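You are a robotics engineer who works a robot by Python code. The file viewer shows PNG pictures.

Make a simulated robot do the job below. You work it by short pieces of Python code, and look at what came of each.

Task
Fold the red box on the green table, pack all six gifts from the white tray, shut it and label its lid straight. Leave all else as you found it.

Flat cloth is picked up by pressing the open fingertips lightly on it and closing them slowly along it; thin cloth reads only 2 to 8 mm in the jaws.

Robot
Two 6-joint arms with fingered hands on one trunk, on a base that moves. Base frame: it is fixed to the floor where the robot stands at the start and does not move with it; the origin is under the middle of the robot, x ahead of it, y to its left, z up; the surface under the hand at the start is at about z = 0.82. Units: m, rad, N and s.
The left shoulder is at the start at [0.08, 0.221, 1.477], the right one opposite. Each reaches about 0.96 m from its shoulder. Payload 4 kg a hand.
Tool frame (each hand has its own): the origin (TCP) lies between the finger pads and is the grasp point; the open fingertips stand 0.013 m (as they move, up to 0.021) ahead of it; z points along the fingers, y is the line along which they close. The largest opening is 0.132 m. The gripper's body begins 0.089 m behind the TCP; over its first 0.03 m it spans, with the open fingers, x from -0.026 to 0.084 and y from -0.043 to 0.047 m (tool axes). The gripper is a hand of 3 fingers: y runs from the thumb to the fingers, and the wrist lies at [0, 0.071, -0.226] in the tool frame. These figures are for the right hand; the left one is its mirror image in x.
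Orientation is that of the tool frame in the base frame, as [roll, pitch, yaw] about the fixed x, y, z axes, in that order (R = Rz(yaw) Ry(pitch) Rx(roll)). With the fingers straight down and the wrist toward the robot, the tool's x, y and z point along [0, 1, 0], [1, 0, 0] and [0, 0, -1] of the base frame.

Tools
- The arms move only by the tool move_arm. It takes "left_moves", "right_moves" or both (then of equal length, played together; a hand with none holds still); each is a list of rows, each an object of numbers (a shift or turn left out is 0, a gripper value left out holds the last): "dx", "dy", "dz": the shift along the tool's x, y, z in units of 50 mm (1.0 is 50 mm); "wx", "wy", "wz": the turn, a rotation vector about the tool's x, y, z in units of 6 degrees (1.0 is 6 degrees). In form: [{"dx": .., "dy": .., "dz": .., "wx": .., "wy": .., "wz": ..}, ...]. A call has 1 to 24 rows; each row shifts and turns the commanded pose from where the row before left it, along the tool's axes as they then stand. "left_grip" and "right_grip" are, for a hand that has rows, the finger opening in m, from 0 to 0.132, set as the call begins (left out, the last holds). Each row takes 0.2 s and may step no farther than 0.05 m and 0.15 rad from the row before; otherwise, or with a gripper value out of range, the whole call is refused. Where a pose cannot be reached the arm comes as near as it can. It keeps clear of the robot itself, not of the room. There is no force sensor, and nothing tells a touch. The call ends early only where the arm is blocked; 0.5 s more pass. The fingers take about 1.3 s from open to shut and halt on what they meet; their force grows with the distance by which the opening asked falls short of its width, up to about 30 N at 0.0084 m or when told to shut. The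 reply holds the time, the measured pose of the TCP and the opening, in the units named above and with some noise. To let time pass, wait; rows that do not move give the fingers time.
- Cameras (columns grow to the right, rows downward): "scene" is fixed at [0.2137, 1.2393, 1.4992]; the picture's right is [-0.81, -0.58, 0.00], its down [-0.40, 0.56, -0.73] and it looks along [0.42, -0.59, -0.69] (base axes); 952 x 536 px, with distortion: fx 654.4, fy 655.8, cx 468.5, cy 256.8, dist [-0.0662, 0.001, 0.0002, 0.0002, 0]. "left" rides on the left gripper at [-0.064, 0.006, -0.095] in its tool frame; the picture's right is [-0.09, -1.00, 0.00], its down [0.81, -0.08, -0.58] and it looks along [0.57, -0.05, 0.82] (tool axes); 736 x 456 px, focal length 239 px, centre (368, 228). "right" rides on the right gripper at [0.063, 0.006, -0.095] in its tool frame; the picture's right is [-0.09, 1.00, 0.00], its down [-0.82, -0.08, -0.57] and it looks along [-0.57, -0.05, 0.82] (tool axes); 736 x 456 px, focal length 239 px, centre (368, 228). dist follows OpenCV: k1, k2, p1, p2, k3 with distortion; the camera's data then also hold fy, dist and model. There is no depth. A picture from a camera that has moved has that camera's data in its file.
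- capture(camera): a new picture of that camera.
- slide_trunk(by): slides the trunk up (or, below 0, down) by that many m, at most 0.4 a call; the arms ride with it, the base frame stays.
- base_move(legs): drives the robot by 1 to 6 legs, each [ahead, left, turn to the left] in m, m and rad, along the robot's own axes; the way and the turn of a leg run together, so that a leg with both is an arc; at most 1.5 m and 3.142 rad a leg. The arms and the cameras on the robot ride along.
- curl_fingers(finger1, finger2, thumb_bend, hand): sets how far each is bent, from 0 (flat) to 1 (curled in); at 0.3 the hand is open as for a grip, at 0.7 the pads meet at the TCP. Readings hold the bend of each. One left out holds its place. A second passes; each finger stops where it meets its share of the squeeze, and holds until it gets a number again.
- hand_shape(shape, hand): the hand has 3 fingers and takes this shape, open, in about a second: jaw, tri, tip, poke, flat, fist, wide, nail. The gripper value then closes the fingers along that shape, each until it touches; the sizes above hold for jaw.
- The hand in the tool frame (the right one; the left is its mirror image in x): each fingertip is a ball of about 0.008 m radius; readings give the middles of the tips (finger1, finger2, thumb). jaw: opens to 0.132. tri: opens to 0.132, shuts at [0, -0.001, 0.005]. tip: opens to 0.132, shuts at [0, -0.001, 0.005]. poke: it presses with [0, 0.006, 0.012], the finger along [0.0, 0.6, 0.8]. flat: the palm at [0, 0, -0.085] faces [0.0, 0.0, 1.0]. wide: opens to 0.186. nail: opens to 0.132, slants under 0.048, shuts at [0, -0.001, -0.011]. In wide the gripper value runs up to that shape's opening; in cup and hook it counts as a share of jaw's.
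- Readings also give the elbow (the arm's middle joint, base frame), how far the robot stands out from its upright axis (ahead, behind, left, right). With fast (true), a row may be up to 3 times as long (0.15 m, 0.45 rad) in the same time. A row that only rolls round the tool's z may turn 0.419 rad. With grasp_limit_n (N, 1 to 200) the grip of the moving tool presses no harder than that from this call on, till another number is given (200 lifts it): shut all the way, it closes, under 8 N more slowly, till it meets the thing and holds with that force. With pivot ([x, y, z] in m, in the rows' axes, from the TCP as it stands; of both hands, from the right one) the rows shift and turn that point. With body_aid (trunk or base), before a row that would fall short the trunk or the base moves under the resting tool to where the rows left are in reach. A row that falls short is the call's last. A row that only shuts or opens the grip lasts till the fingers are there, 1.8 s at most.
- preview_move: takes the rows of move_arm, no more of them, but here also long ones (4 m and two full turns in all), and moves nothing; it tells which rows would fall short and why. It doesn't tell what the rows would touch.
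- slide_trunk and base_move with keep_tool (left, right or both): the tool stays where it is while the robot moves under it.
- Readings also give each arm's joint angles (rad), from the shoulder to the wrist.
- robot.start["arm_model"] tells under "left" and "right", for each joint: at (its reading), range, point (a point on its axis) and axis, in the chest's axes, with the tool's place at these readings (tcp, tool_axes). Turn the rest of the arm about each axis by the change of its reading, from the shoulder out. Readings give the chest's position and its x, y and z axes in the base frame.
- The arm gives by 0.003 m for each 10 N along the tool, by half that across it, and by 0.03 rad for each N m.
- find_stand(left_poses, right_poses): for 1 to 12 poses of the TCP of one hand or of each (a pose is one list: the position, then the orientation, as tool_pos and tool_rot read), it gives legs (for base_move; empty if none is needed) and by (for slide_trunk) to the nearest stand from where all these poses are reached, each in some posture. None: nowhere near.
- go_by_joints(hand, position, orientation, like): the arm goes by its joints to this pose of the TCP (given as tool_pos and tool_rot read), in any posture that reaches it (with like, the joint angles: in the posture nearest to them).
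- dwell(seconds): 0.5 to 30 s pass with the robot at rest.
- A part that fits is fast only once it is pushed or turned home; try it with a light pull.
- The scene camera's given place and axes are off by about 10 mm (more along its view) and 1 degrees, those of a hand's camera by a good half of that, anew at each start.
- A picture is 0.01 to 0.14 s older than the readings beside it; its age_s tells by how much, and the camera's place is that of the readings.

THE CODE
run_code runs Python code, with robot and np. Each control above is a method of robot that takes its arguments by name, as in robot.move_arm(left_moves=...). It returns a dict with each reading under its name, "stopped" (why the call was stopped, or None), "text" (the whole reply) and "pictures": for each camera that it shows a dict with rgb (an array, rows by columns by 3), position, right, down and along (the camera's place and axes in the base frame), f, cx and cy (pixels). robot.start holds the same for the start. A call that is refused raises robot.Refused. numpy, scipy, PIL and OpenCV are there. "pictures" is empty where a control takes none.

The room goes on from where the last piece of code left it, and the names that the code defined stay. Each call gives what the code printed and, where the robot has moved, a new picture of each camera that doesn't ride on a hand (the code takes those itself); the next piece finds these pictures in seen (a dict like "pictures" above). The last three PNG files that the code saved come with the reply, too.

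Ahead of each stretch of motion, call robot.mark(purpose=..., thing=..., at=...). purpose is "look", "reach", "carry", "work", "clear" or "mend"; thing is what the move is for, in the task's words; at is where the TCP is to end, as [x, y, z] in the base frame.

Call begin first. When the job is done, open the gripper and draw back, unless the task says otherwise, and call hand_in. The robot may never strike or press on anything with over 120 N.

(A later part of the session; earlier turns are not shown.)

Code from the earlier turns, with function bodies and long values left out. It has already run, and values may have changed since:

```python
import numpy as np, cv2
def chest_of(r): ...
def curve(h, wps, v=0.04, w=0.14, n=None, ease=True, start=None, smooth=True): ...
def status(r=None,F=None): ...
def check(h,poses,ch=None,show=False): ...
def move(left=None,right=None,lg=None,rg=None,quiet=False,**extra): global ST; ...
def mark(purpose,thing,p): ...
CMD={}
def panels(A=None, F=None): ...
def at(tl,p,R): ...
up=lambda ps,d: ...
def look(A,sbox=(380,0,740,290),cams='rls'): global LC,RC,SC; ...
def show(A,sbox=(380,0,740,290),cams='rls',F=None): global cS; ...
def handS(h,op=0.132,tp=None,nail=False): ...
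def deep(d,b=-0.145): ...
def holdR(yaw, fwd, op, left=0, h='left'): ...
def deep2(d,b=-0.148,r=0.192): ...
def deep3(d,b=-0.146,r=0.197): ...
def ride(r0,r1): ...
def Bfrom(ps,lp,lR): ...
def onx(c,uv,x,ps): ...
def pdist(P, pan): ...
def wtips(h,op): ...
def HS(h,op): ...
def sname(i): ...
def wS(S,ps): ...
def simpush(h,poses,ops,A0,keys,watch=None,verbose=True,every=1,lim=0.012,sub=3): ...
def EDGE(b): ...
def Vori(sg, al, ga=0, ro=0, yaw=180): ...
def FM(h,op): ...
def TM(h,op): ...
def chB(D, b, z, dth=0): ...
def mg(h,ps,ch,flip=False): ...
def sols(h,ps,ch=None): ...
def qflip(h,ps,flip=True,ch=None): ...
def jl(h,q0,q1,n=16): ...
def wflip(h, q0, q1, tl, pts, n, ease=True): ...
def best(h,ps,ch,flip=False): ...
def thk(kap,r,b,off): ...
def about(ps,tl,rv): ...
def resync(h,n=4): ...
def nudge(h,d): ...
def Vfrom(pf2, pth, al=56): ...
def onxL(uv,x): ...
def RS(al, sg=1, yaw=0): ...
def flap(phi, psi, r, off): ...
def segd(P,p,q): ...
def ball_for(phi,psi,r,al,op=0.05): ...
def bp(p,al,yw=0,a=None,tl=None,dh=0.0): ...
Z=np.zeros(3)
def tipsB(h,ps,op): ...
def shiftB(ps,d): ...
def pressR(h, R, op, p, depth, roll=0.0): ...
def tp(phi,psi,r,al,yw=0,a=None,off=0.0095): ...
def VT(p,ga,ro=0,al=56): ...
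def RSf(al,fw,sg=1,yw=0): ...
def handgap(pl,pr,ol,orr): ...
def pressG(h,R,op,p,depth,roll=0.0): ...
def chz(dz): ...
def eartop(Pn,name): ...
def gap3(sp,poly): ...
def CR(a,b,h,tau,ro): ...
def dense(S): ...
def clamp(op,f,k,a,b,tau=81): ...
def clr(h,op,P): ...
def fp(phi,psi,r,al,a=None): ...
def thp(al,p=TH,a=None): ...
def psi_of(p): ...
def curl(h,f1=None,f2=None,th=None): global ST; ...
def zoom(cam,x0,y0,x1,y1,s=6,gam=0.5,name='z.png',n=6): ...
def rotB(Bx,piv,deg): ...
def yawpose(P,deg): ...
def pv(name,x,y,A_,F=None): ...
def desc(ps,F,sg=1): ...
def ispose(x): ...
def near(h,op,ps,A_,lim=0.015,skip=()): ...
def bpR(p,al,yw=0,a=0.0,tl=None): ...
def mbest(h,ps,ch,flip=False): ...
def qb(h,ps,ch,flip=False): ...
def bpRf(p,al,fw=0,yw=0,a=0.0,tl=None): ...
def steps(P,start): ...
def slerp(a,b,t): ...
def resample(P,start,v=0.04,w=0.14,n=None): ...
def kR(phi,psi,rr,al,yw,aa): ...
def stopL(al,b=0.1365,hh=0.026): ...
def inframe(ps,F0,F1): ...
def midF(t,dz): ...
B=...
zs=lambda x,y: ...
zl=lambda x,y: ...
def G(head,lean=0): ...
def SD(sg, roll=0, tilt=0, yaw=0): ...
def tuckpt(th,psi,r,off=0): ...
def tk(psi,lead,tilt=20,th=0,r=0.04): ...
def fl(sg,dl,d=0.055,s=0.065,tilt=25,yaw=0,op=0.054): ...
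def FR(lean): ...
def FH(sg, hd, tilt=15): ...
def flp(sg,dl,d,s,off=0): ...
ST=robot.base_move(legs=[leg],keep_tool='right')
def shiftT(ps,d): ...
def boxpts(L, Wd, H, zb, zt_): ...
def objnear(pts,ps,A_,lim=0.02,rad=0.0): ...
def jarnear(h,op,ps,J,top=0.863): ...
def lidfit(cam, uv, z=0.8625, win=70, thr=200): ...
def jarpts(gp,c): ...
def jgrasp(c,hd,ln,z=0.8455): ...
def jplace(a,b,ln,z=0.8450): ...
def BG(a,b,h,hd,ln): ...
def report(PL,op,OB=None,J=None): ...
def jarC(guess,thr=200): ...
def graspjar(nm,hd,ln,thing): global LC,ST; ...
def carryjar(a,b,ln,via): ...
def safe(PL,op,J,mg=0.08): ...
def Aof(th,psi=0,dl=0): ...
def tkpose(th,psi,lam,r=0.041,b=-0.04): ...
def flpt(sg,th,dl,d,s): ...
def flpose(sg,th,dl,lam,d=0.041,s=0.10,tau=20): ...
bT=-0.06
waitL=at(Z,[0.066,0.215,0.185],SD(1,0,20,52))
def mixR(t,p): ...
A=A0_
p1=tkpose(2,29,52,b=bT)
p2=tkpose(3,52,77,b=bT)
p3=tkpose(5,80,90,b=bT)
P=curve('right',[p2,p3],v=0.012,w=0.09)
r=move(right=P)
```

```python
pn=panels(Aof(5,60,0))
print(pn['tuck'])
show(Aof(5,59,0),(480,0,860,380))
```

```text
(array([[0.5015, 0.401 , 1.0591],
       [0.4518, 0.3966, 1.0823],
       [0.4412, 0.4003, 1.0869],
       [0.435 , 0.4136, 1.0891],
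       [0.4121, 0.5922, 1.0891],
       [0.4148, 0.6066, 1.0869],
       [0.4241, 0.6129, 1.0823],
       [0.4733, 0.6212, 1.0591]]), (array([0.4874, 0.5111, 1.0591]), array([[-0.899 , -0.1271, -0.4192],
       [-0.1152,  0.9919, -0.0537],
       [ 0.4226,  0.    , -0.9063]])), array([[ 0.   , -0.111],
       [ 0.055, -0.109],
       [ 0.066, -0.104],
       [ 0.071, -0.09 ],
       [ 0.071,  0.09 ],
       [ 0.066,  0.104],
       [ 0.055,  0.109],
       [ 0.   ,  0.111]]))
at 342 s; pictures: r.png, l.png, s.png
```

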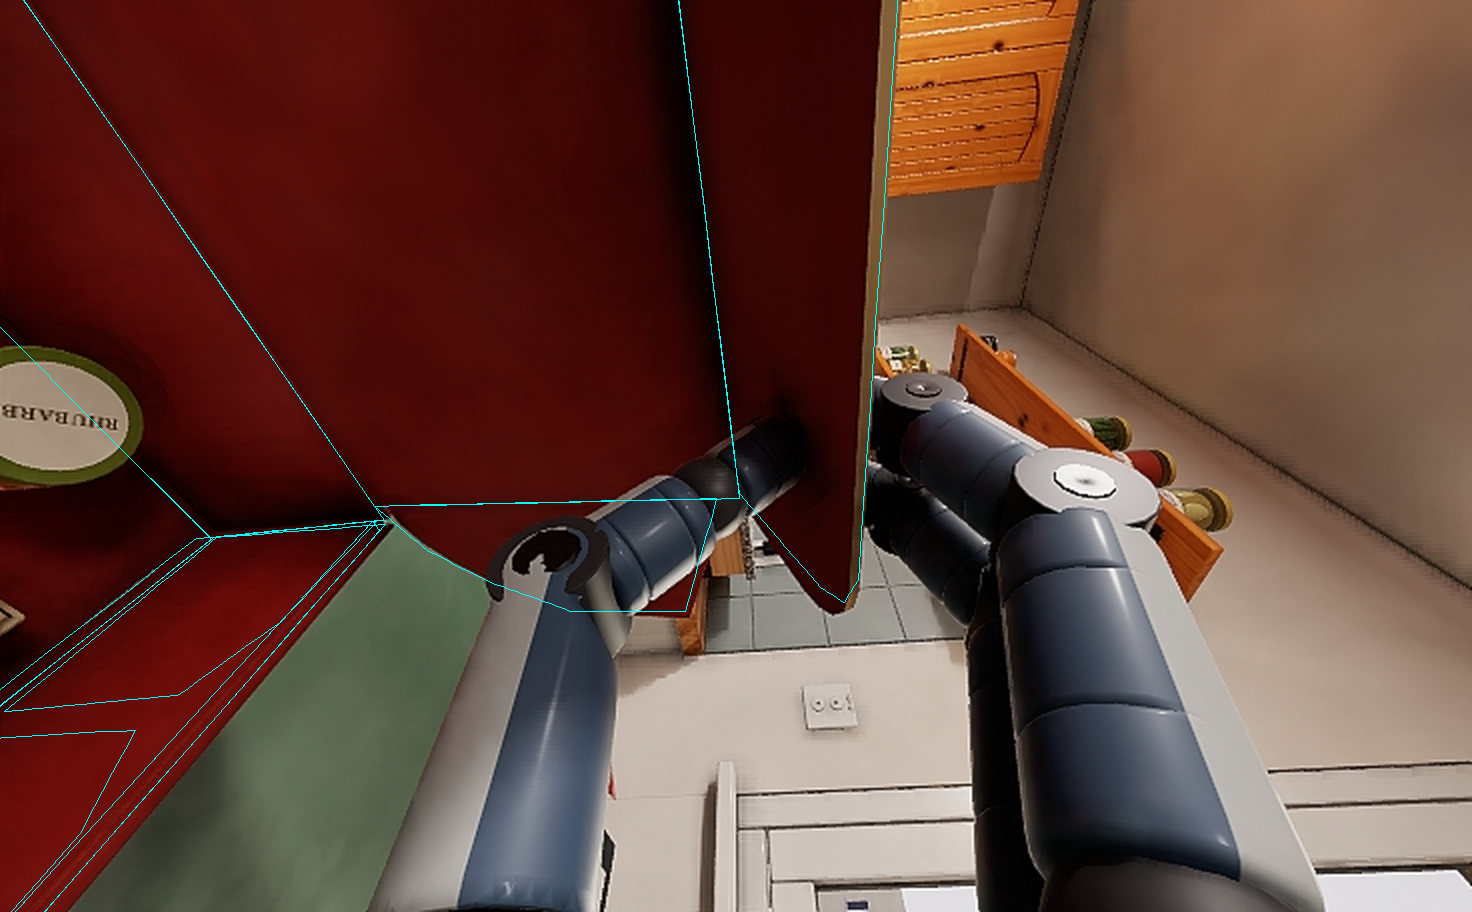

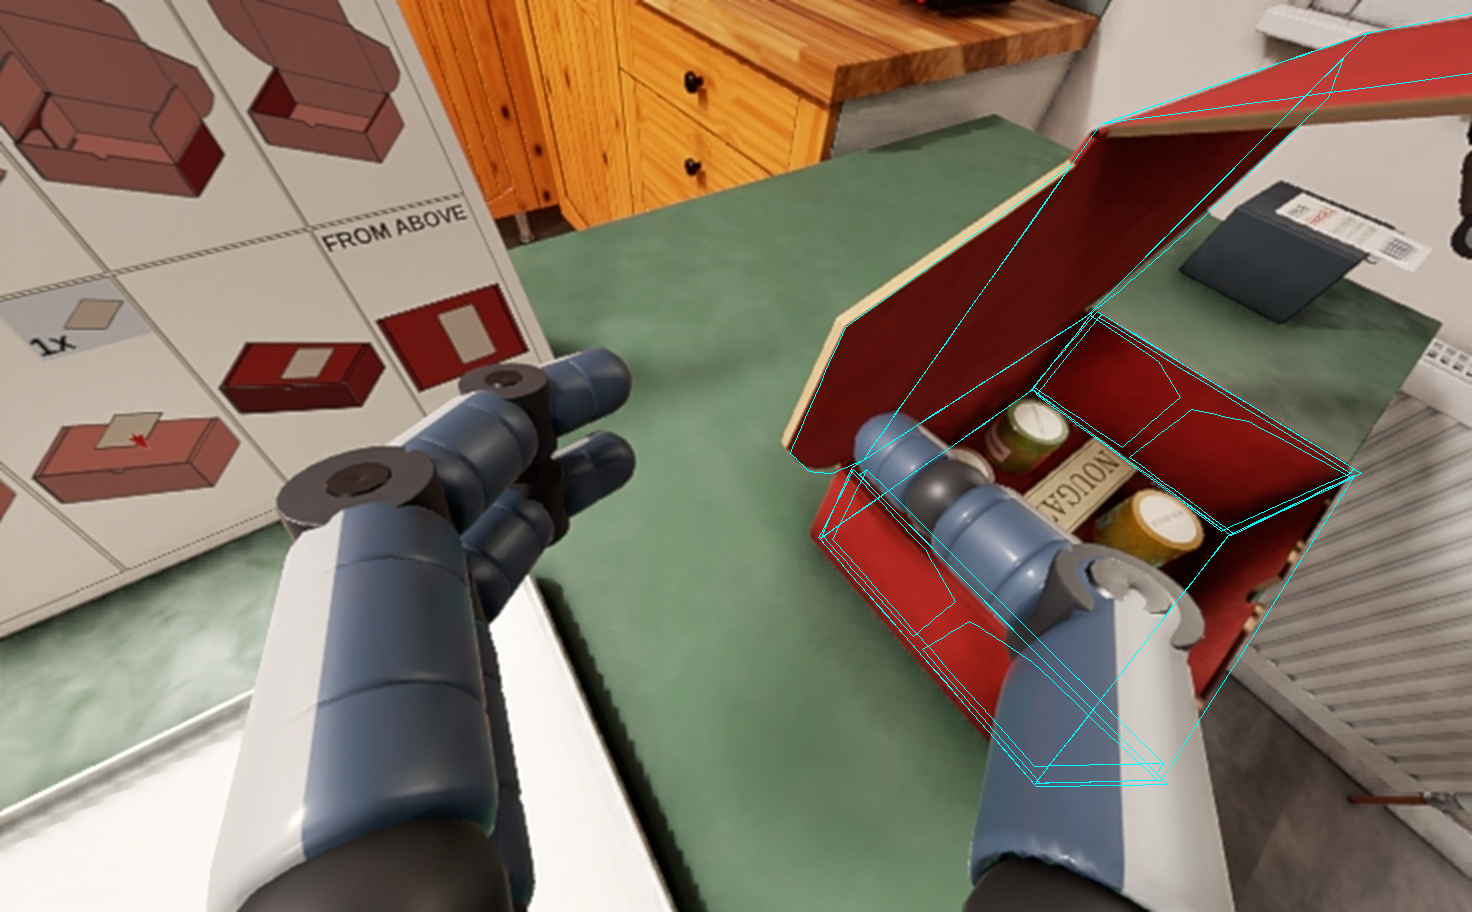

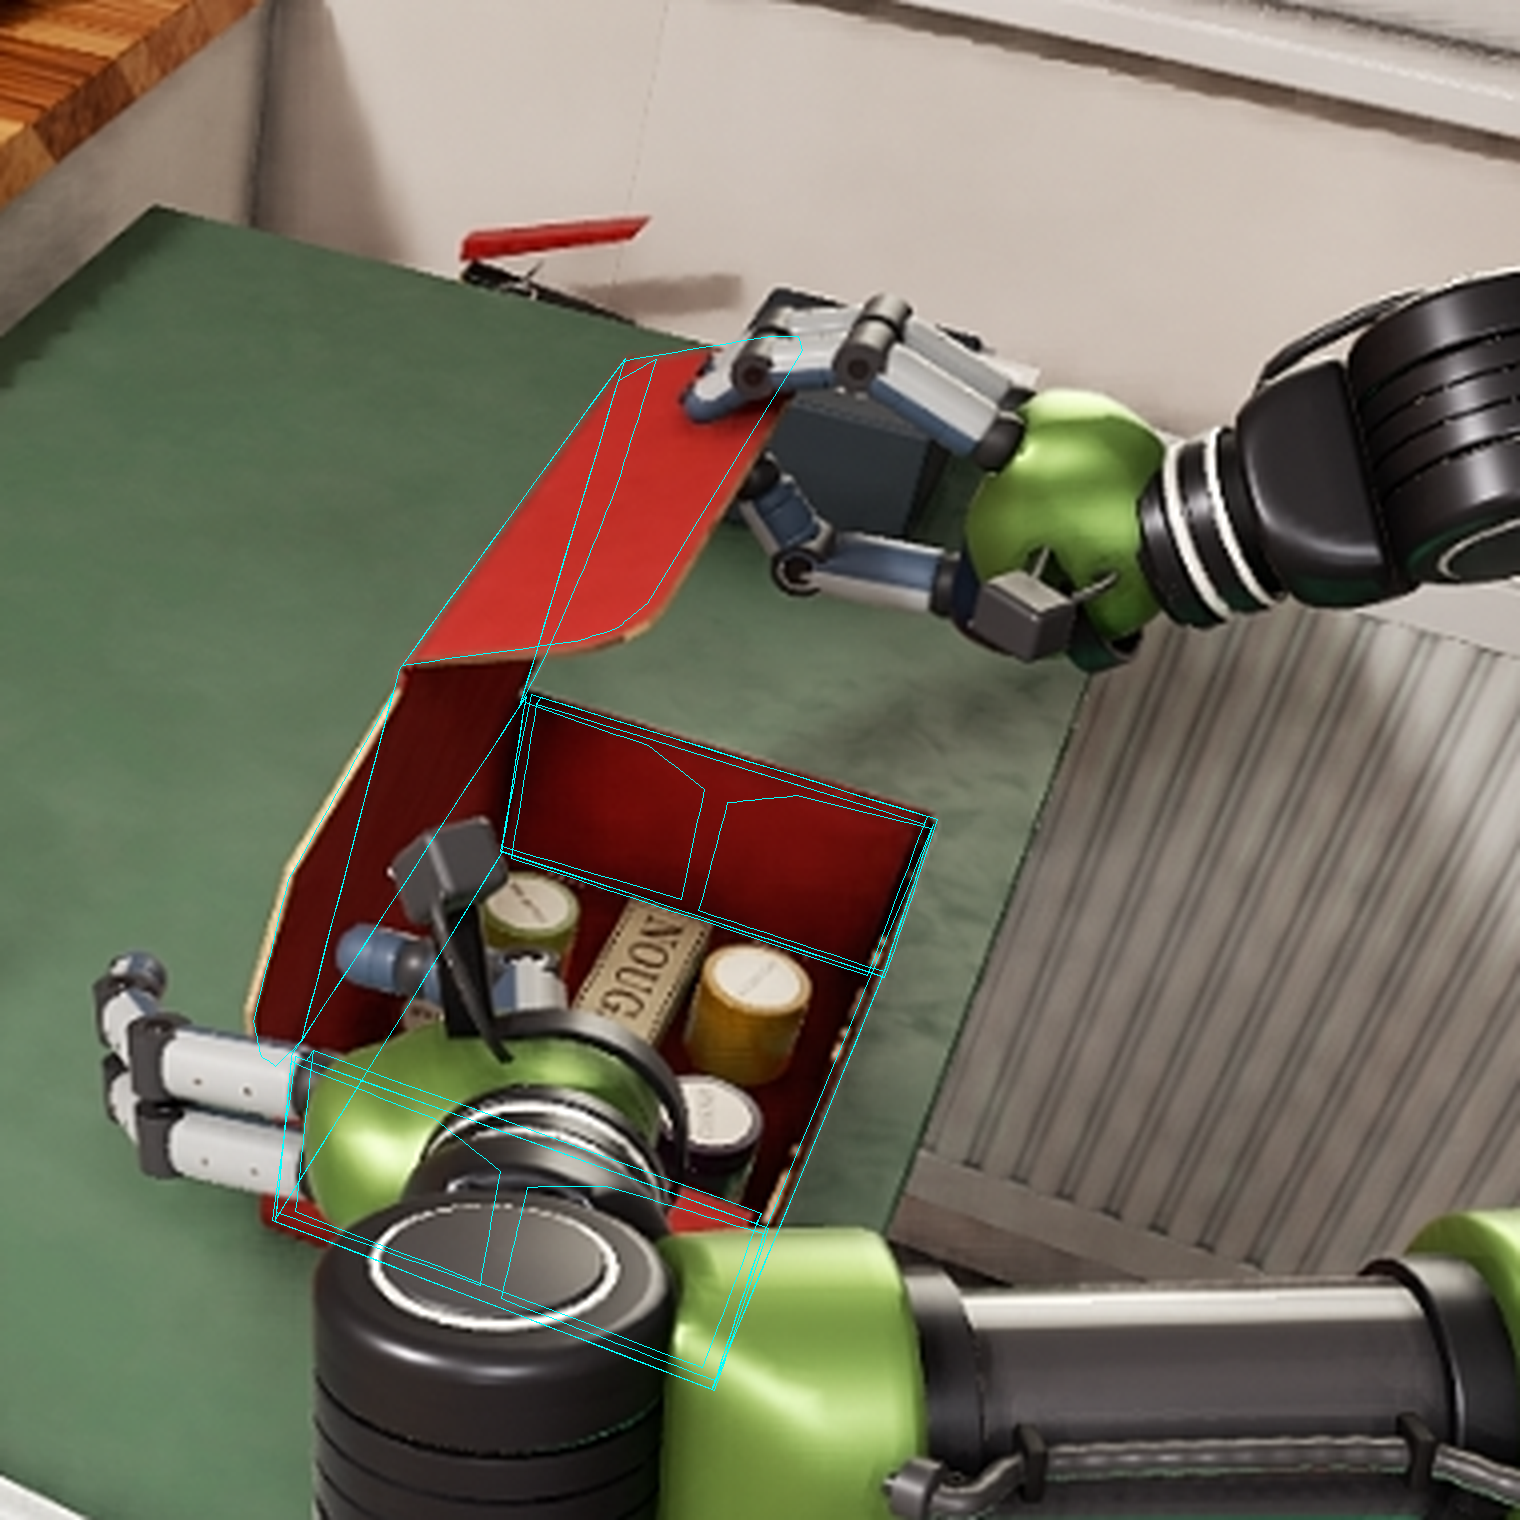

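```python
def tkp(th,psi,lam,r=0.0485,b=bT,ty=0.0125,tz=0.002):
    a,h=tuckpt(th,psi,r,-0.003)
    return at(np.array([0,ty,tz]),[a,b,h],FR(lam))
print(np.round(B.l(tkp(5,61,90)[0]),4), np.round(B.l(CMD['right'][0]),4))
w1=tkp(6.5,86,97); w2=tkp(8,111,104)
print(np.round(B.l(w1[0]),4),np.round(B.l(w2[0]),4))
print(qb('right',w2,chest_of(ST)))
print(near('right',0.004,w2,Aof(8,108,0),0.03))
mark('work','lid tuck of the red box',w2[0])
P=curve('right',[w1,w2],v=0.010,w=0.09)
print(len(P))
r=move(right=P)
look(Aof(8,108,0),(480,0,860,380))
```

```text
[ 0.0225 -0.06    0.2423] [ 0.0247 -0.06    0.2414]
[ 0.0171 -0.06    0.2196] [ 0.0219 -0.06    0.1981]
[-0.6369 -0.3112  0.      1.5934 -1.1862 -0.6233  1.4295]
['tuck:f1@18 -8']
6
left tcp [0.0663 0.214  0.1881] err [ 0.3 -1.   3.1] [ 0.2  0.3 -0.2] open 0.0558 wide q [ 0.42  0.03  1.43  1.27 -1.79  0.05]
   tips [[0.096, 0.2365, 0.1972], [0.0888, 0.2426, 0.1756], [0.0465, 0.1826, 0.186]]
right tcp [ 0.0188 -0.0604  0.1996] err [-3.1 -0.4  1.5] [ 0.1 -0.3  0.2] open 0.0082 wide q [-0.64 -0.33  1.61 -1.2  -0.62  1.45]
   tips [[0.018, -0.0485, 0.2159], [0.0178, -0.0716, 0.2155], [0.0189, -0.0602, 0.2004]]
t 343.4 stopped None chest z 1.5347
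at 343 s; pictures: scene, r.png, l.png, s.png
```

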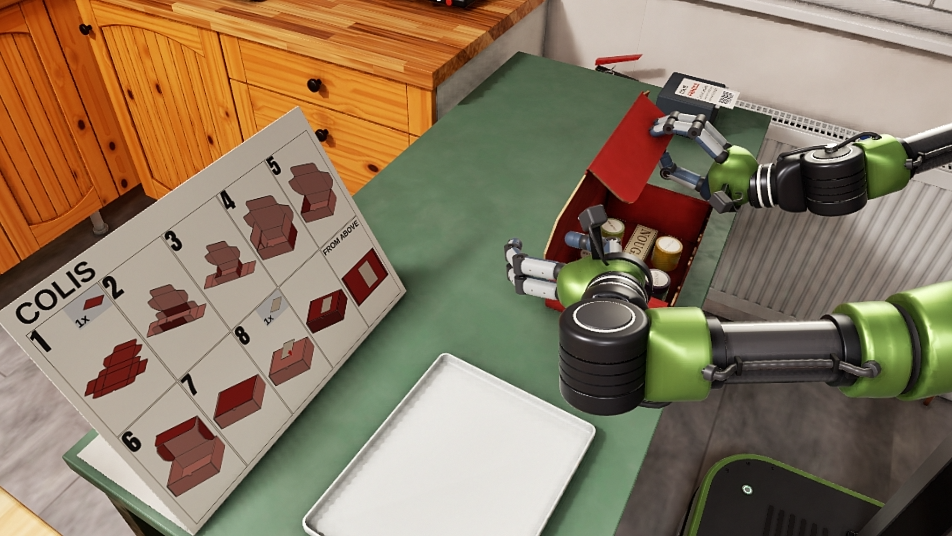

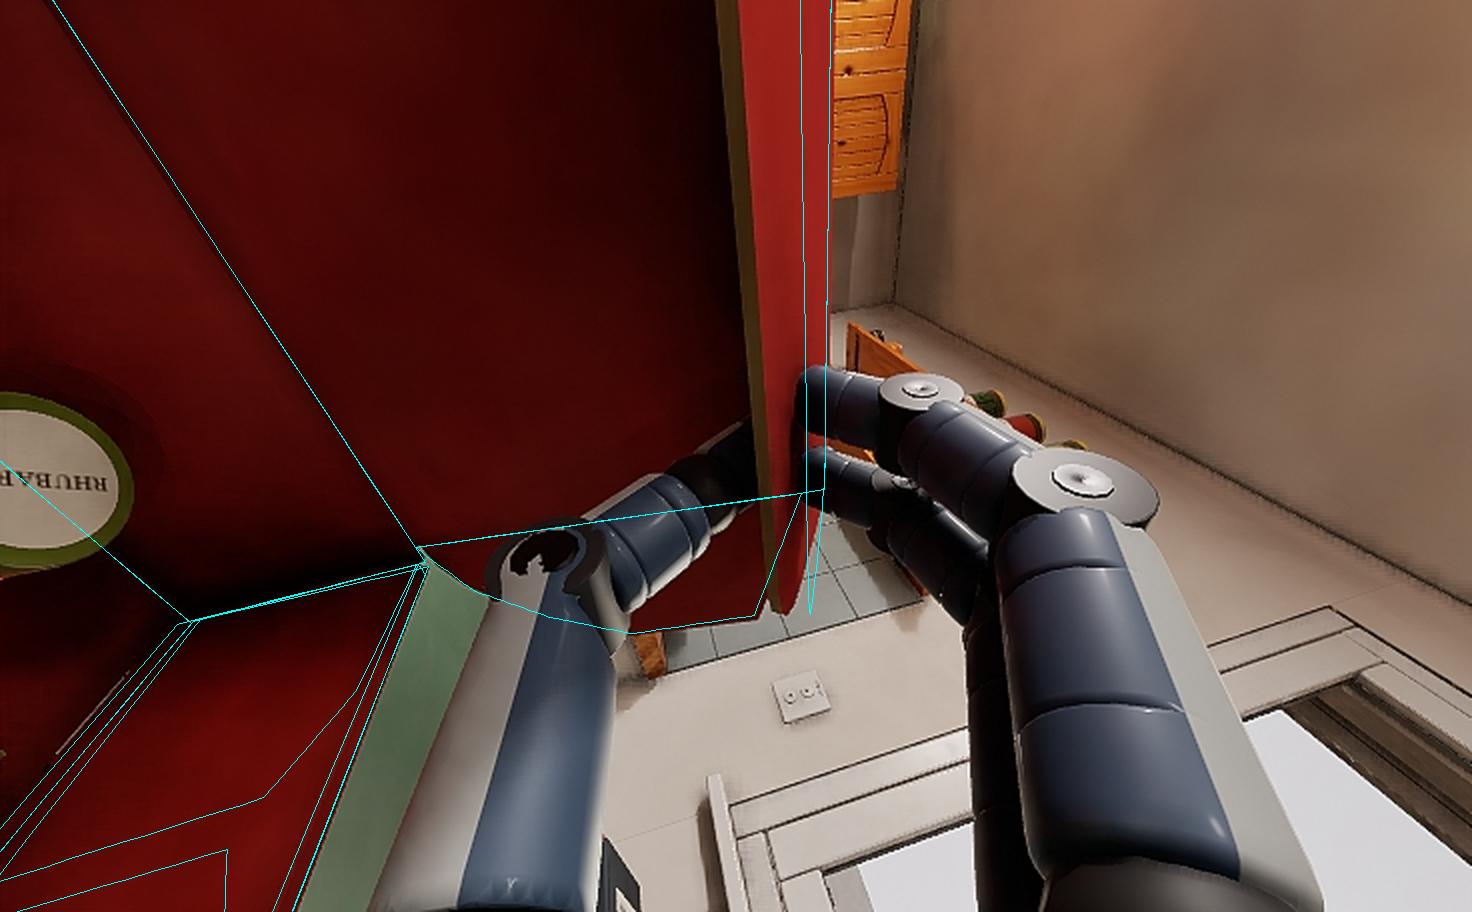

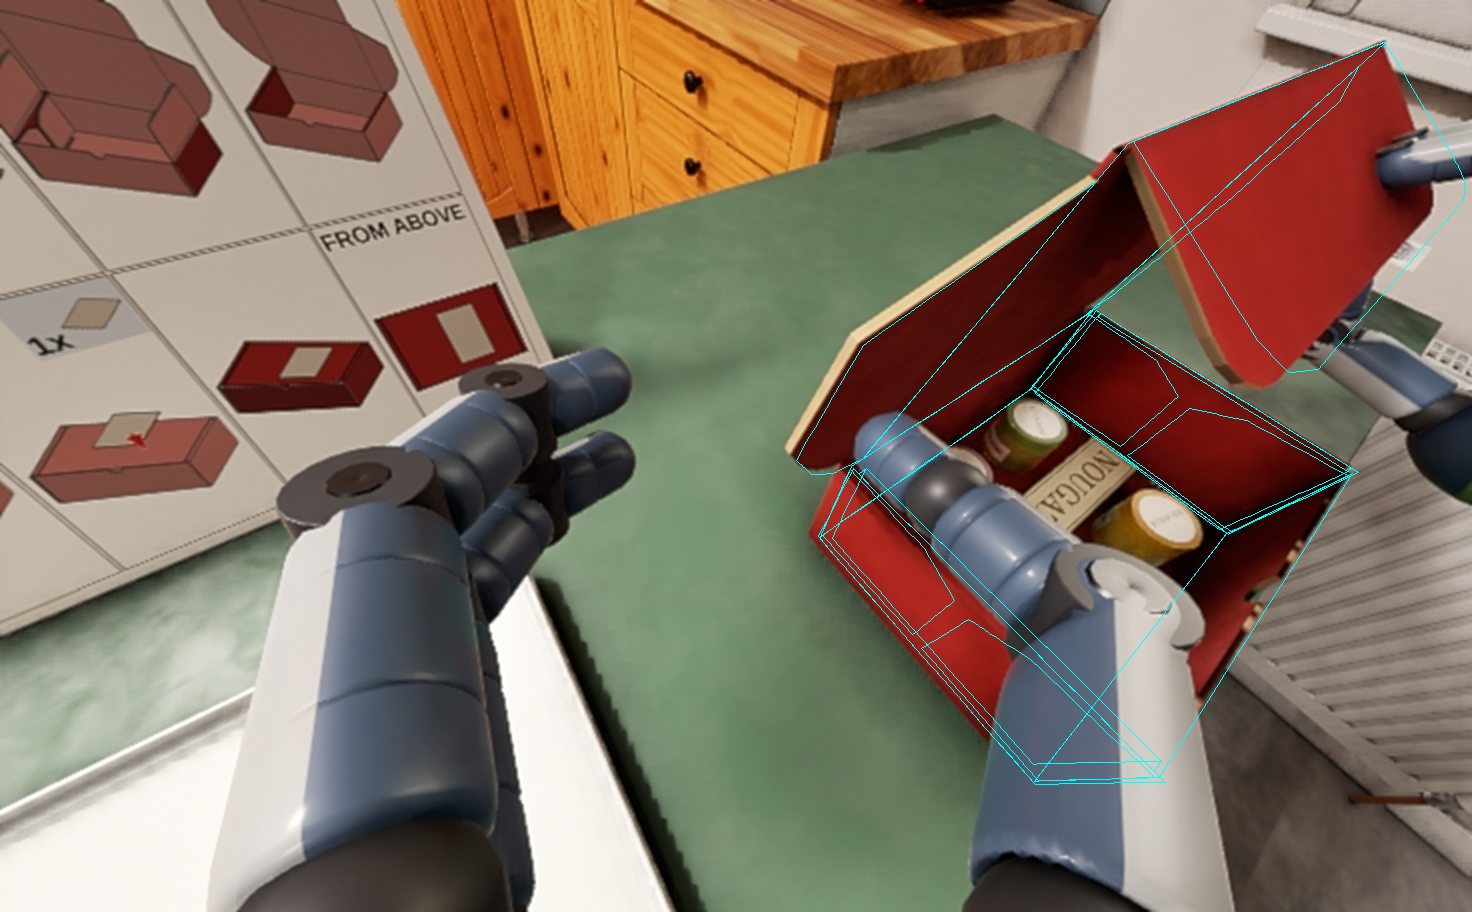

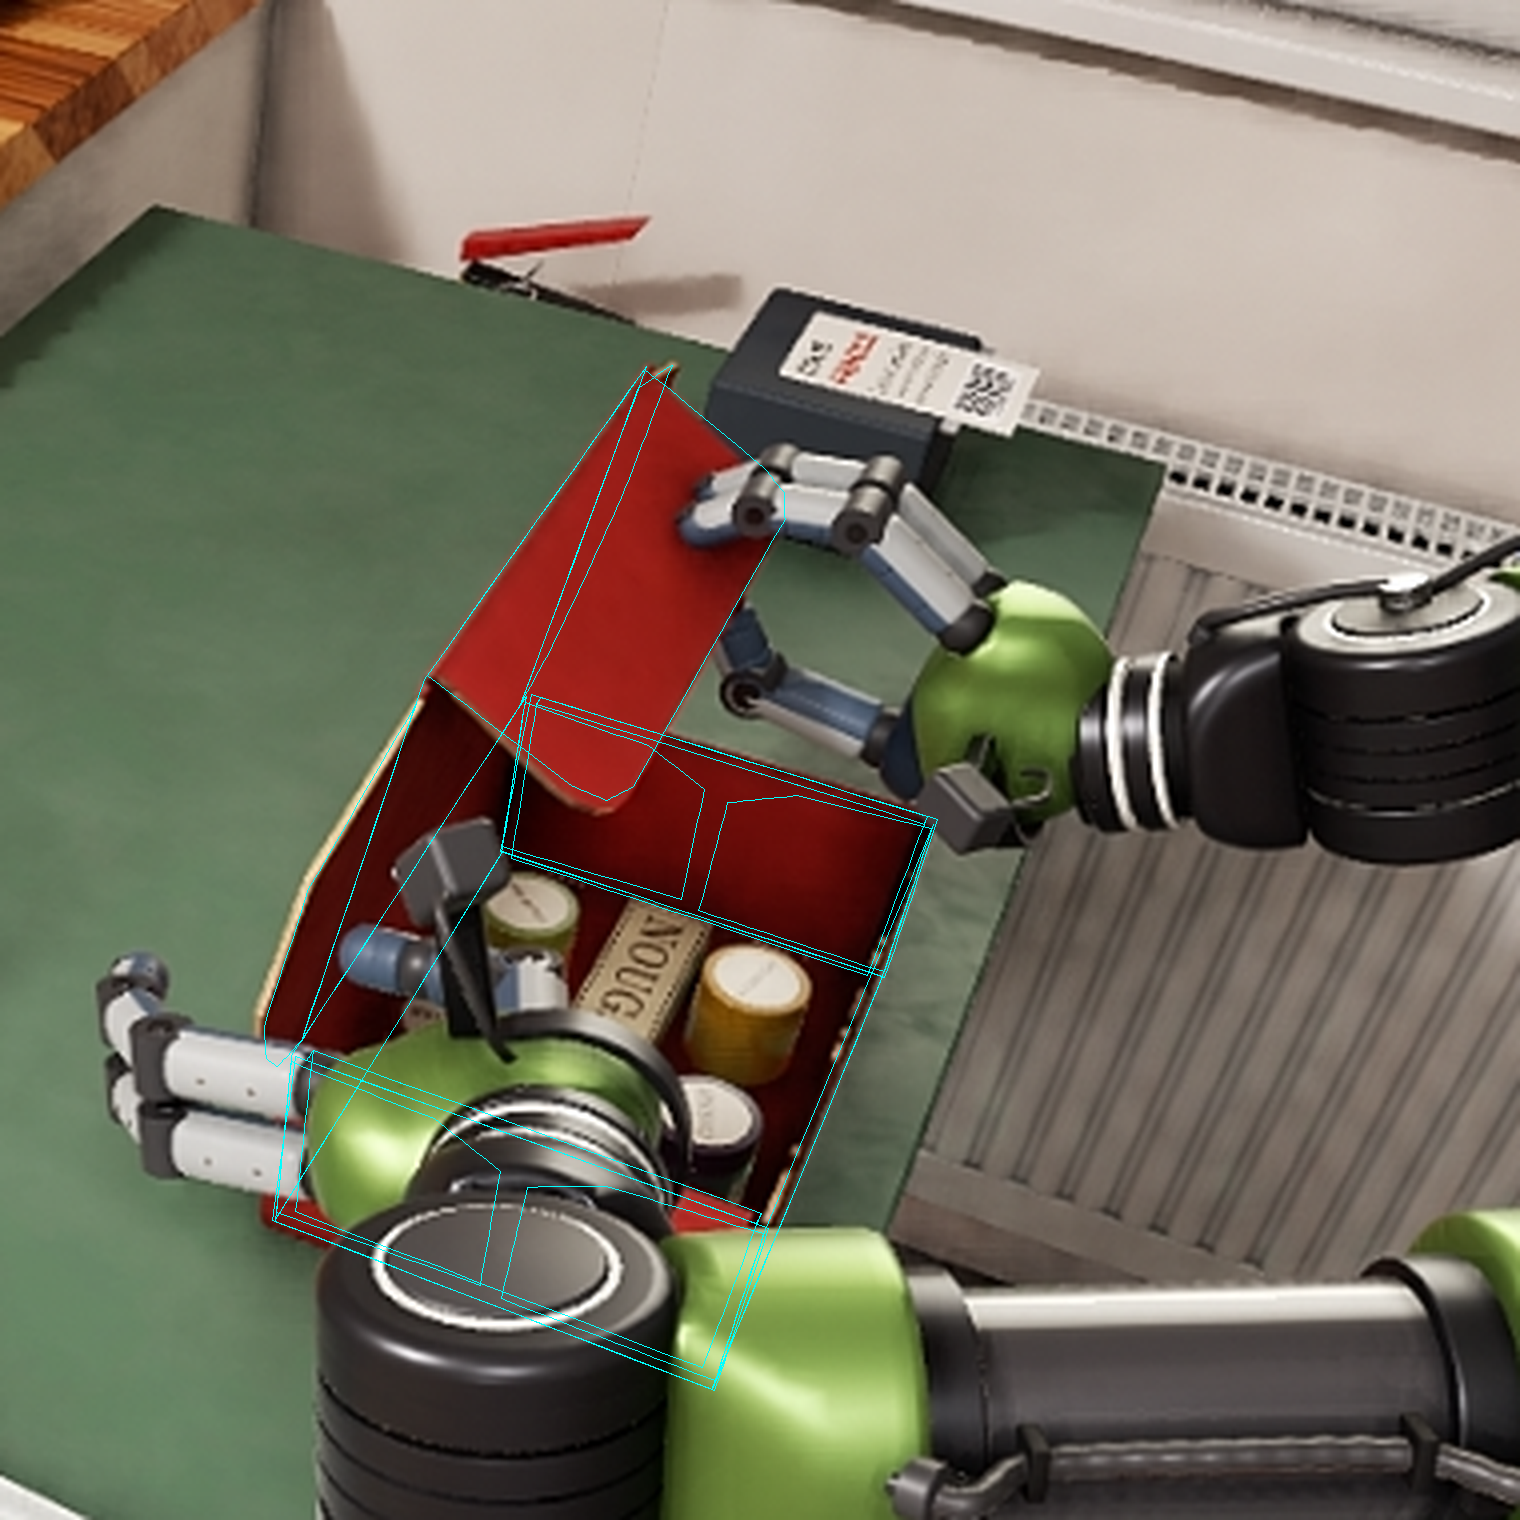

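```python
A=Aof(4.5,63,0)
waitR=at(Z,[0.060,-0.205,0.185],SD(-1,0,20,52))
e1=at(Z,[0.012,-0.06,0.212],FR(100))
e2=at(Z,[-0.030,-0.085,0.215],FR(95))
e3=at(Z,[-0.020,-0.17,0.20],slerp(at(Z,[0,0,0],FR(95)),at(Z,[0,0,0],SD(-1,0,20,52)),0.5)[1] if False else FR(90))
def mixR(p,q,t,pos):
    s=slerp(p,q,t); return (B.w(np.array(pos,float)),s[1])
e3=mixR(e2,waitR,0.45,[-0.018,-0.175,0.203])
e4=mixR(e2,waitR,0.85,[0.028,-0.222,0.19])
P1=curve('right',[e1],n=5)
for p in P1[-1:]:
    print(near('right',0.11,p,A,0.03))
P2=curve('right',[e2,e3,e4,waitR],v=0.035,w=0.14,start=e1)
print(len(P2))
for i,p in enumerate(P2):
    print(i,np.round(B.l(p[0]),3),near('right',0.11,p,A,0.02),near('right',0.06,p,A,0.02))
print(check('right',P1+P2,show=True))
```

```text
['tuck:f1@0 -1']
15
0 [-0.003 -0.067  0.213] ['tuck:f1@0 8'] ['tuck:f2@0 9']
1 [-0.03  -0.084  0.215] [] []
2 [-0.031 -0.103  0.214] [] []
3 [-0.031 -0.12   0.213] [] []
4 [-0.028 -0.137  0.21 ] [] []
5 [-0.025 -0.153  0.207] [] []
6 [-0.021 -0.167  0.205] [] []
7 [-0.016 -0.179  0.202] [] []
8 [-0.01  -0.191  0.2  ] [] []
9 [-0.001 -0.203  0.197] [] []
10 [ 0.009 -0.213  0.194] [] []
11 [ 0.02  -0.22   0.192] [] []
12 [ 0.033 -0.221  0.189] [] []
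13 [ 0.05  -0.212  0.186] [] []
14 [ 0.06  -0.205  0.185] [] []
[ 0.021 -0.06   0.2  ] [-0.65 -0.32  1.62 -1.15 -0.64  1.39]
[ 0.018 -0.06   0.203] [-0.65 -0.33  1.66 -1.1  -0.66  1.35]
[ 0.016 -0.06   0.207] [-0.66 -0.35  1.69 -1.05 -0.68  1.3 ]
[ 0.013 -0.06   0.21 ] [-0.66 -0.36  1.72 -1.01 -0.7   1.25]
[ 0.012 -0.06   0.212] [-0.66 -0.36  1.73 -0.98 -0.71  1.23]
[-0.003 -0.067  0.213] [-0.68 -0.41  1.78 -0.95 -0.73  1.21]
[-0.03  -0.084  0.215] [-0.69 -0.49  1.89 -0.86 -0.77  1.15]
[-0.031 -0.103  0.214] [-0.55 -0.54  1.96 -0.59 -0.66  0.92]
[-0.031 -0.12   0.213] [-0.36 -0.57  2.01 -0.19 -0.6   0.55]
[-0.028 -0.137  0.21 ] [-0.16 -0.58  2.03  0.24 -0.66  0.14]
[-0.025 -0.153  0.207] [ 0.03 -0.56  2.04  0.53 -0.83 -0.13]
[-0.021 -0.167  0.205] [ 0.19 -0.52  2.03  0.69 -1.02 -0.25]
[-0.016 -0.179  0.202] [ 0.32 -0.47  2.01  0.79 -1.22 -0.28]
[-0.01  -0.191  0.2  ] [ 0.41 -0.4   1.96  0.86 -1.39 -0.27]
[-0.001 -0.203  0.197] [ 0.48 -0.32  1.9   0.93 -1.54 -0.24]
[ 0.009 -0.213  0.194] [ 0.53 -0.24  1.81  1.   -1.66 -0.19]
[ 0.02  -0.22   0.192] [ 0.56 -0.16  1.71  1.07 -1.75 -0.13]
[ 0.033 -0.221  0.189] [ 0.56 -0.08  1.6   1.14 -1.82 -0.07]
[ 0.05  -0.212  0.186] [ 0.53 -0.    1.49  1.22 -1.84  0.  ]
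[ 0.06  -0.205  0.185] [ 0.51  0.03  1.42  1.26 -1.85  0.03]
right 20 rows; margins [0.83 0.82 0.81 0.8  0.79 0.75 0.66 0.61 0.56 0.53 0.52 0.53 0.56 0.6  0.47 0.35 0.25 0.19 0.16 0.16] max dq 0.43 end q [ 0.51  0.03  1.42  1.26 -1.85  0.03]
0.15932720404990008
at 343 s; pictures: none, as the robot has not moved
```

```python
mark('clear','lid tuck of the red box',e1[0])
r=move(right=P1,rg=0.10)
print(ST['right_gripper'] if 'right_gripper' in ST else [k for k in ST.keys()])
look(A,(480,0,860,380),'ls')
```

```text
left tcp [0.0682 0.2139 0.1865] err [ 2.2 -1.1  1.5] [ 0.2  0.3 -0.1] open 0.0558 wide q [ 0.42  0.03  1.43  1.27 -1.79  0.05]
   tips [[0.0979, 0.2364, 0.1956], [0.0906, 0.2425, 0.174], [0.0485, 0.1824, 0.1844]]
right tcp [ 0.0109 -0.0604  0.2126] err [-1.1 -0.4  0.6] [ 0.2 -0.1  0. ] open 0.1068 wide q [-0.67 -0.37  1.73 -1.   -0.7   1.26]
   tips [[0.0032, -0.0486, 0.2787], [0.0016, -0.0727, 0.2814], [0.0255, -0.0597, 0.1549]]
t 345.0 stopped None chest z 1.5345
['stopped', 'text', 'clock', 'left_tool_pos', 'left_tool_rot', 'left_opening', 'left_shape', 'left_bend', 'left_fingertips', 'left_joint angles', 'left_elbow', 'right_tool_pos', 'right_tool_rot', 'right_opening', 'right_shape', 'right_bend', 'right_fingertips', 'right_joint angles', 'right_elbow', "right joints allow a turn about the tool's z of", 'trunk travel left (down, up)', 'robot x, y, heading', 'stands out', 'chest position', 'chest axes', 'pictures']
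at 345 s; pictures: scene, l.png, s.png
```

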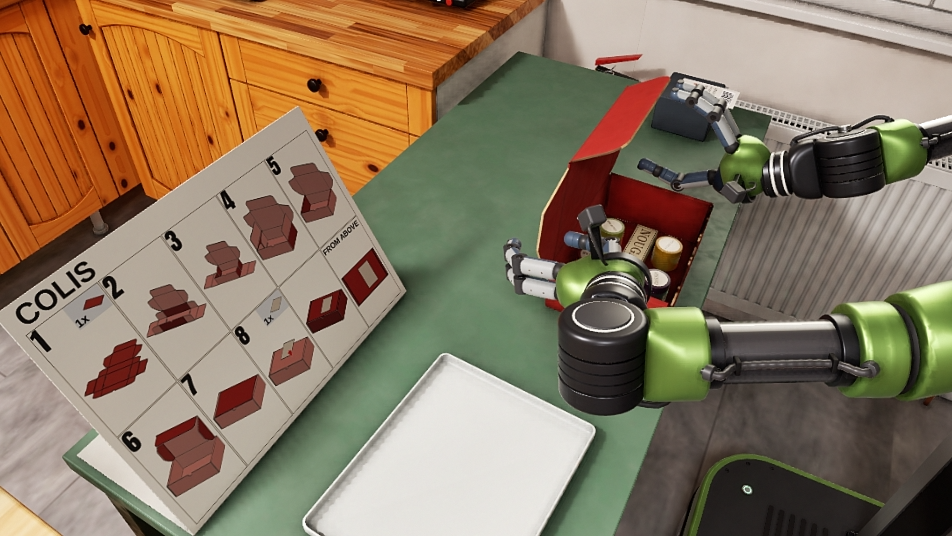

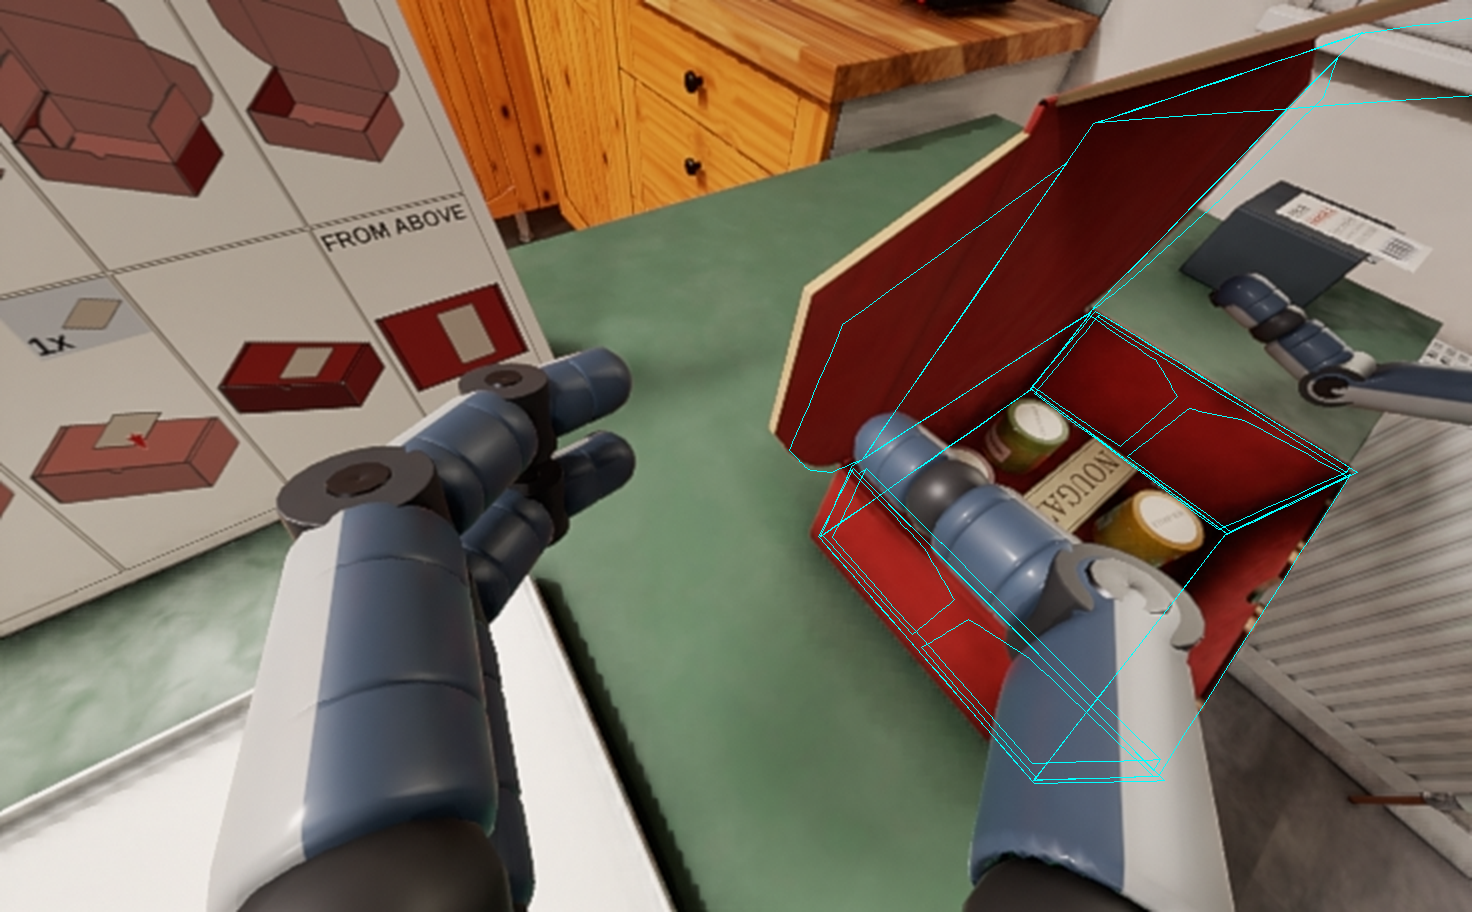

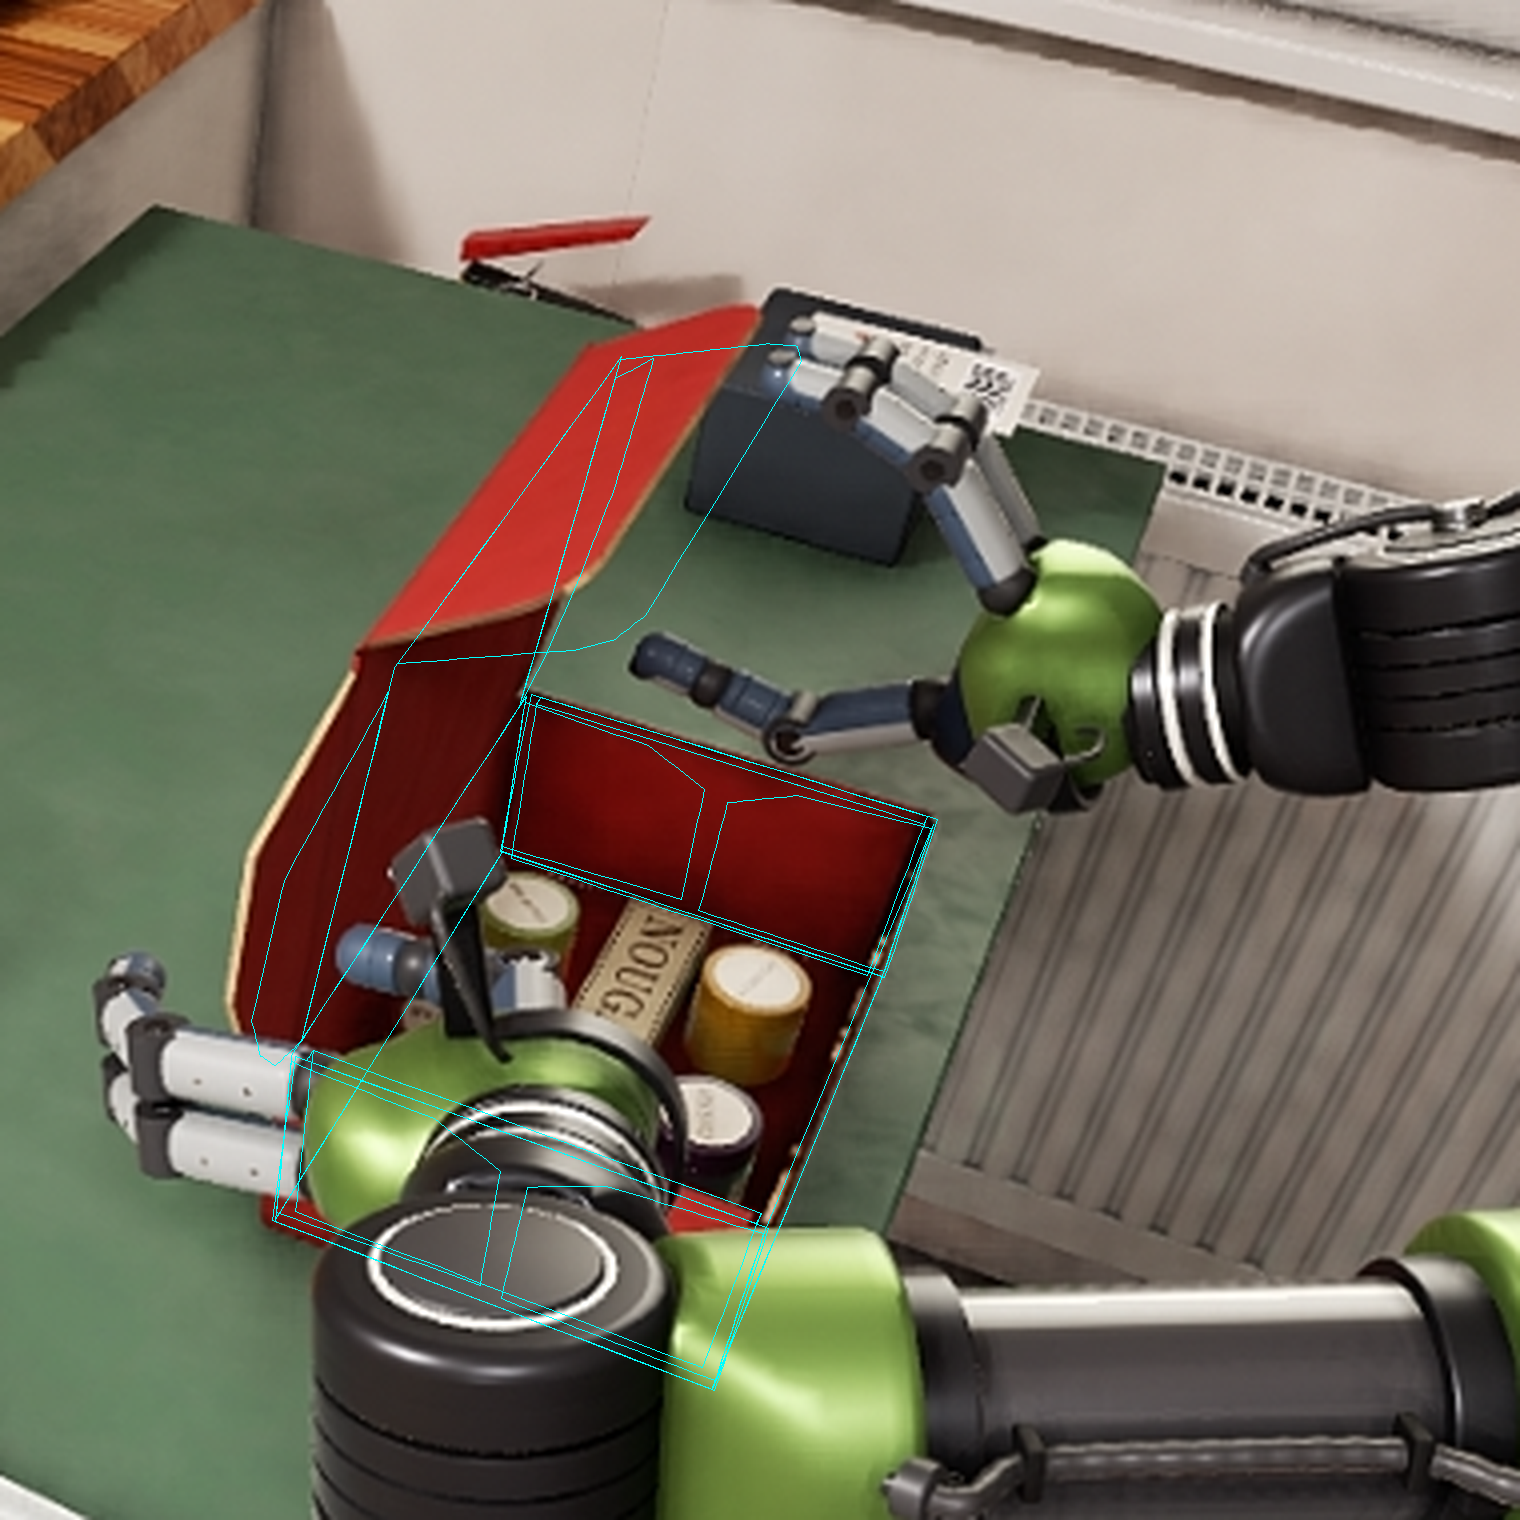

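```python
A=Aof(0.6,55,0)
print(panels(A)['dl'][2], np.round([B.l(p) for p in panels(A)['dl'][0]],4))
oR=at(Z,[0.076,-0.150,0.182],SD(-1,0,20,52)); oL=at(Z,[0.076,0.150,0.182],SD(1,0,20,52))
print(tipsB('right',oR,0.06),near('right',0.06,oR,A,0.03))
print(tipsB('left',oL,0.06),near('left',0.06,oL,A,0.03))
e2=at(Z,[-0.012,-0.085,0.212],FR(97))
e3=mixR(e2,oR,0.5,[-0.002,-0.165,0.20])
e4=mixR(e2,oR,0.88,[0.045,-0.205,0.19])
e5=mixR(e2,oR,1.0,[0.074,-0.185,0.184])
P2=curve('right',[e2,e3,e4,e5,oR],v=0.035,w=0.14)
print(len(P2))
for i,p in enumerate(P2):
    print(i,np.round(B.l(p[0]),3),near('right',0.1 if i<4 else 0.06,p,A,0.02),near('right',0.06,p,A,0.02))
print(check('right',P2))
PL=curve('left',[at(Z,[0.074,0.185,0.184],SD(1,0,20,52)),oL],n=7)
for i,p in enumerate(PL):
    print(i,np.round(B.l(p[0]),3),near('left',0.056,p,A,0.02))
print(handgap(oL,oR,0.06,0.06))
for k in [(0,30,52),(0,55,76),(2,80,88),(10,91,91),(22,91,91),(36,91,91)]:
    pl=flpose(1,*k); pr=flpose(-1,*k)
    print(k,np.round(B.l(pl[0]),4),handgap(pl,pr,0.004,0.004),near('left',0.004,pl,Aof(k[0],55,k[1]),0.02))
```

```text
[[ 0.     0.   ]
 [ 0.027 -0.011]
 [ 0.05  -0.035]
 [ 0.07  -0.067]
 [ 0.07  -0.125]
 [ 0.    -0.149]] [[0.0838 0.1135 0.0805]
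 [0.0836 0.1405 0.0915]
 [0.0834 0.1635 0.1154]
 [0.0831 0.1835 0.1474]
 [0.0824 0.1835 0.2054]
 [0.0822 0.1135 0.2294]]
[[ 0.106  -0.1741  0.1916]
 [ 0.0996 -0.1792  0.169 ]
 [ 0.0553 -0.1173  0.1806]] ['lid:th@0 20', 'dr:f2@15 2']
[[0.106  0.1741 0.1916]
 [0.0996 0.1792 0.169 ]
 [0.0553 0.1173 0.1806]] ['lid:th@0 20', 'dl:f2@15 2']
15
0 [-0.001 -0.071  0.212] [] []
1 [-0.013 -0.094  0.212] [] []
2 [-0.014 -0.111  0.211] [] []
3 [-0.013 -0.125  0.209] [] []
4 [-0.011 -0.138  0.206] [] []
5 [-0.008 -0.15   0.204] [] []
6 [-0.004 -0.16   0.201] [] []
7 [ 0.    -0.17   0.199] [] []
8 [ 0.008 -0.181  0.197] [] []
9 [ 0.018 -0.192  0.195] [] []
10 [ 0.03  -0.2    0.193] [] []
11 [ 0.044 -0.205  0.19 ] [] []
12 [ 0.067 -0.195  0.186] [] []
13 [ 0.076 -0.167  0.183] ['dr:f2@0 11'] ['dr:f2@0 11']
14 [ 0.076 -0.15   0.182] ['lid:th@0 20', 'dr:f2@15 2'] ['lid:th@0 20', 'dr:f2@15 2']
right 15 rows; margins [0.74 0.67 0.63 0.59 0.56 0.56 0.58 0.61 0.57 0.43 0.32 0.24 0.22 0.26 0.3 ] max dq 0.44 end q [ 0.37  0.01  1.44  1.28 -1.71  0.07]
0.21723612360712297
0 [0.068 0.21  0.185] []
1 [0.071 0.199 0.185] []
2 [0.073 0.188 0.184] []
3 [0.075 0.178 0.184] ['dl:f2@0 16']
4 [0.076 0.167 0.183] ['dl:f2@0 8']
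5 [0.076 0.156 0.182] ['dl:f2@7 3']
6 [0.076 0.15  0.182] ['lid:th@0 19', 'dl:f2@15 1']
0.21869491161015694
(0, 30, 52) [0.06   0.1516 0.1819] 0.25698446290744853 ['dl:f2@0 -4']
(0, 55, 76) [0.0461 0.138  0.1819] 0.19432594235669695 ['dl:f2@0 -3']
(2, 80, 88) [0.0357 0.1208 0.1803] 0.13958495876589194 ['dl:f2@0 -2']
(10, 91, 91) [0.0216 0.1127 0.1725] 0.1189532072533111 ['dl:f2@0 -2']
(22, 91, 91) [0.0038 0.1127 0.1576] 0.11895320725331099 ['dl:f1@0 -2']
(36, 91, 91) [-0.0125  0.1127  0.136 ] 0.11895320725331099 ['front:palm 13', 'efl:palm 17', 'dl:f1@0 -2', 'sl:palm 15', 'tl:palm 17', 'il:palm 18']
at 345 s; pictures: none, as the robot has not moved
```

```python
oR=at(Z,[0.076,-0.152,0.182],SD(-1,0,20,52)); oL=at(Z,[0.076,0.152,0.182],SD(1,0,20,52))
P2=curve('right',[e2,e3,e4,e5,oR],v=0.035,w=0.14)
P2=P2[:-2]+[slerp(P2[-3],P2[-2],0.75),slerp(P2[-2],P2[-1],0.55),oR]
PL=curve('left',[at(Z,[0.074,0.185,0.184],SD(1,0,20,52)),oL],n=8)
PL=[CMD['left']]*(len(P2)-len(PL))+PL
mark('reach','dust flaps of the red box',oR[0])
r=move(left=PL,right=P2,rg=0.06,lg=0.06)
look(A,(480,0,860,380))
```

```text
left tcp [0.0682 0.2137 0.1864] err [-7.8 61.7  4.4] [ 0.3  0.2 -0.3] open 0.0596 wide q [ 0.42  0.03  1.43  1.27 -1.79  0.05]
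   tips [[0.0981, 0.2378, 0.1956], [0.0919, 0.2424, 0.1735], [0.0476, 0.1807, 0.1855]]
right tcp [-0.0014 -0.167   0.1982] err [-77.4 -15.   16.2] [-38.5 -24.6  -9.6] open 0.0597 wide q [ 0.28 -0.44  1.96  0.83 -1.19 -0.26]
   tips [[0.0167, -0.1799, 0.2322], [0.0152, -0.1987, 0.216], [-0.0116, -0.1419, 0.1691]]
t 347.3 stopped None chest z 1.5345
at 347 s; pictures: scene, r.png, l.png, s.png
```

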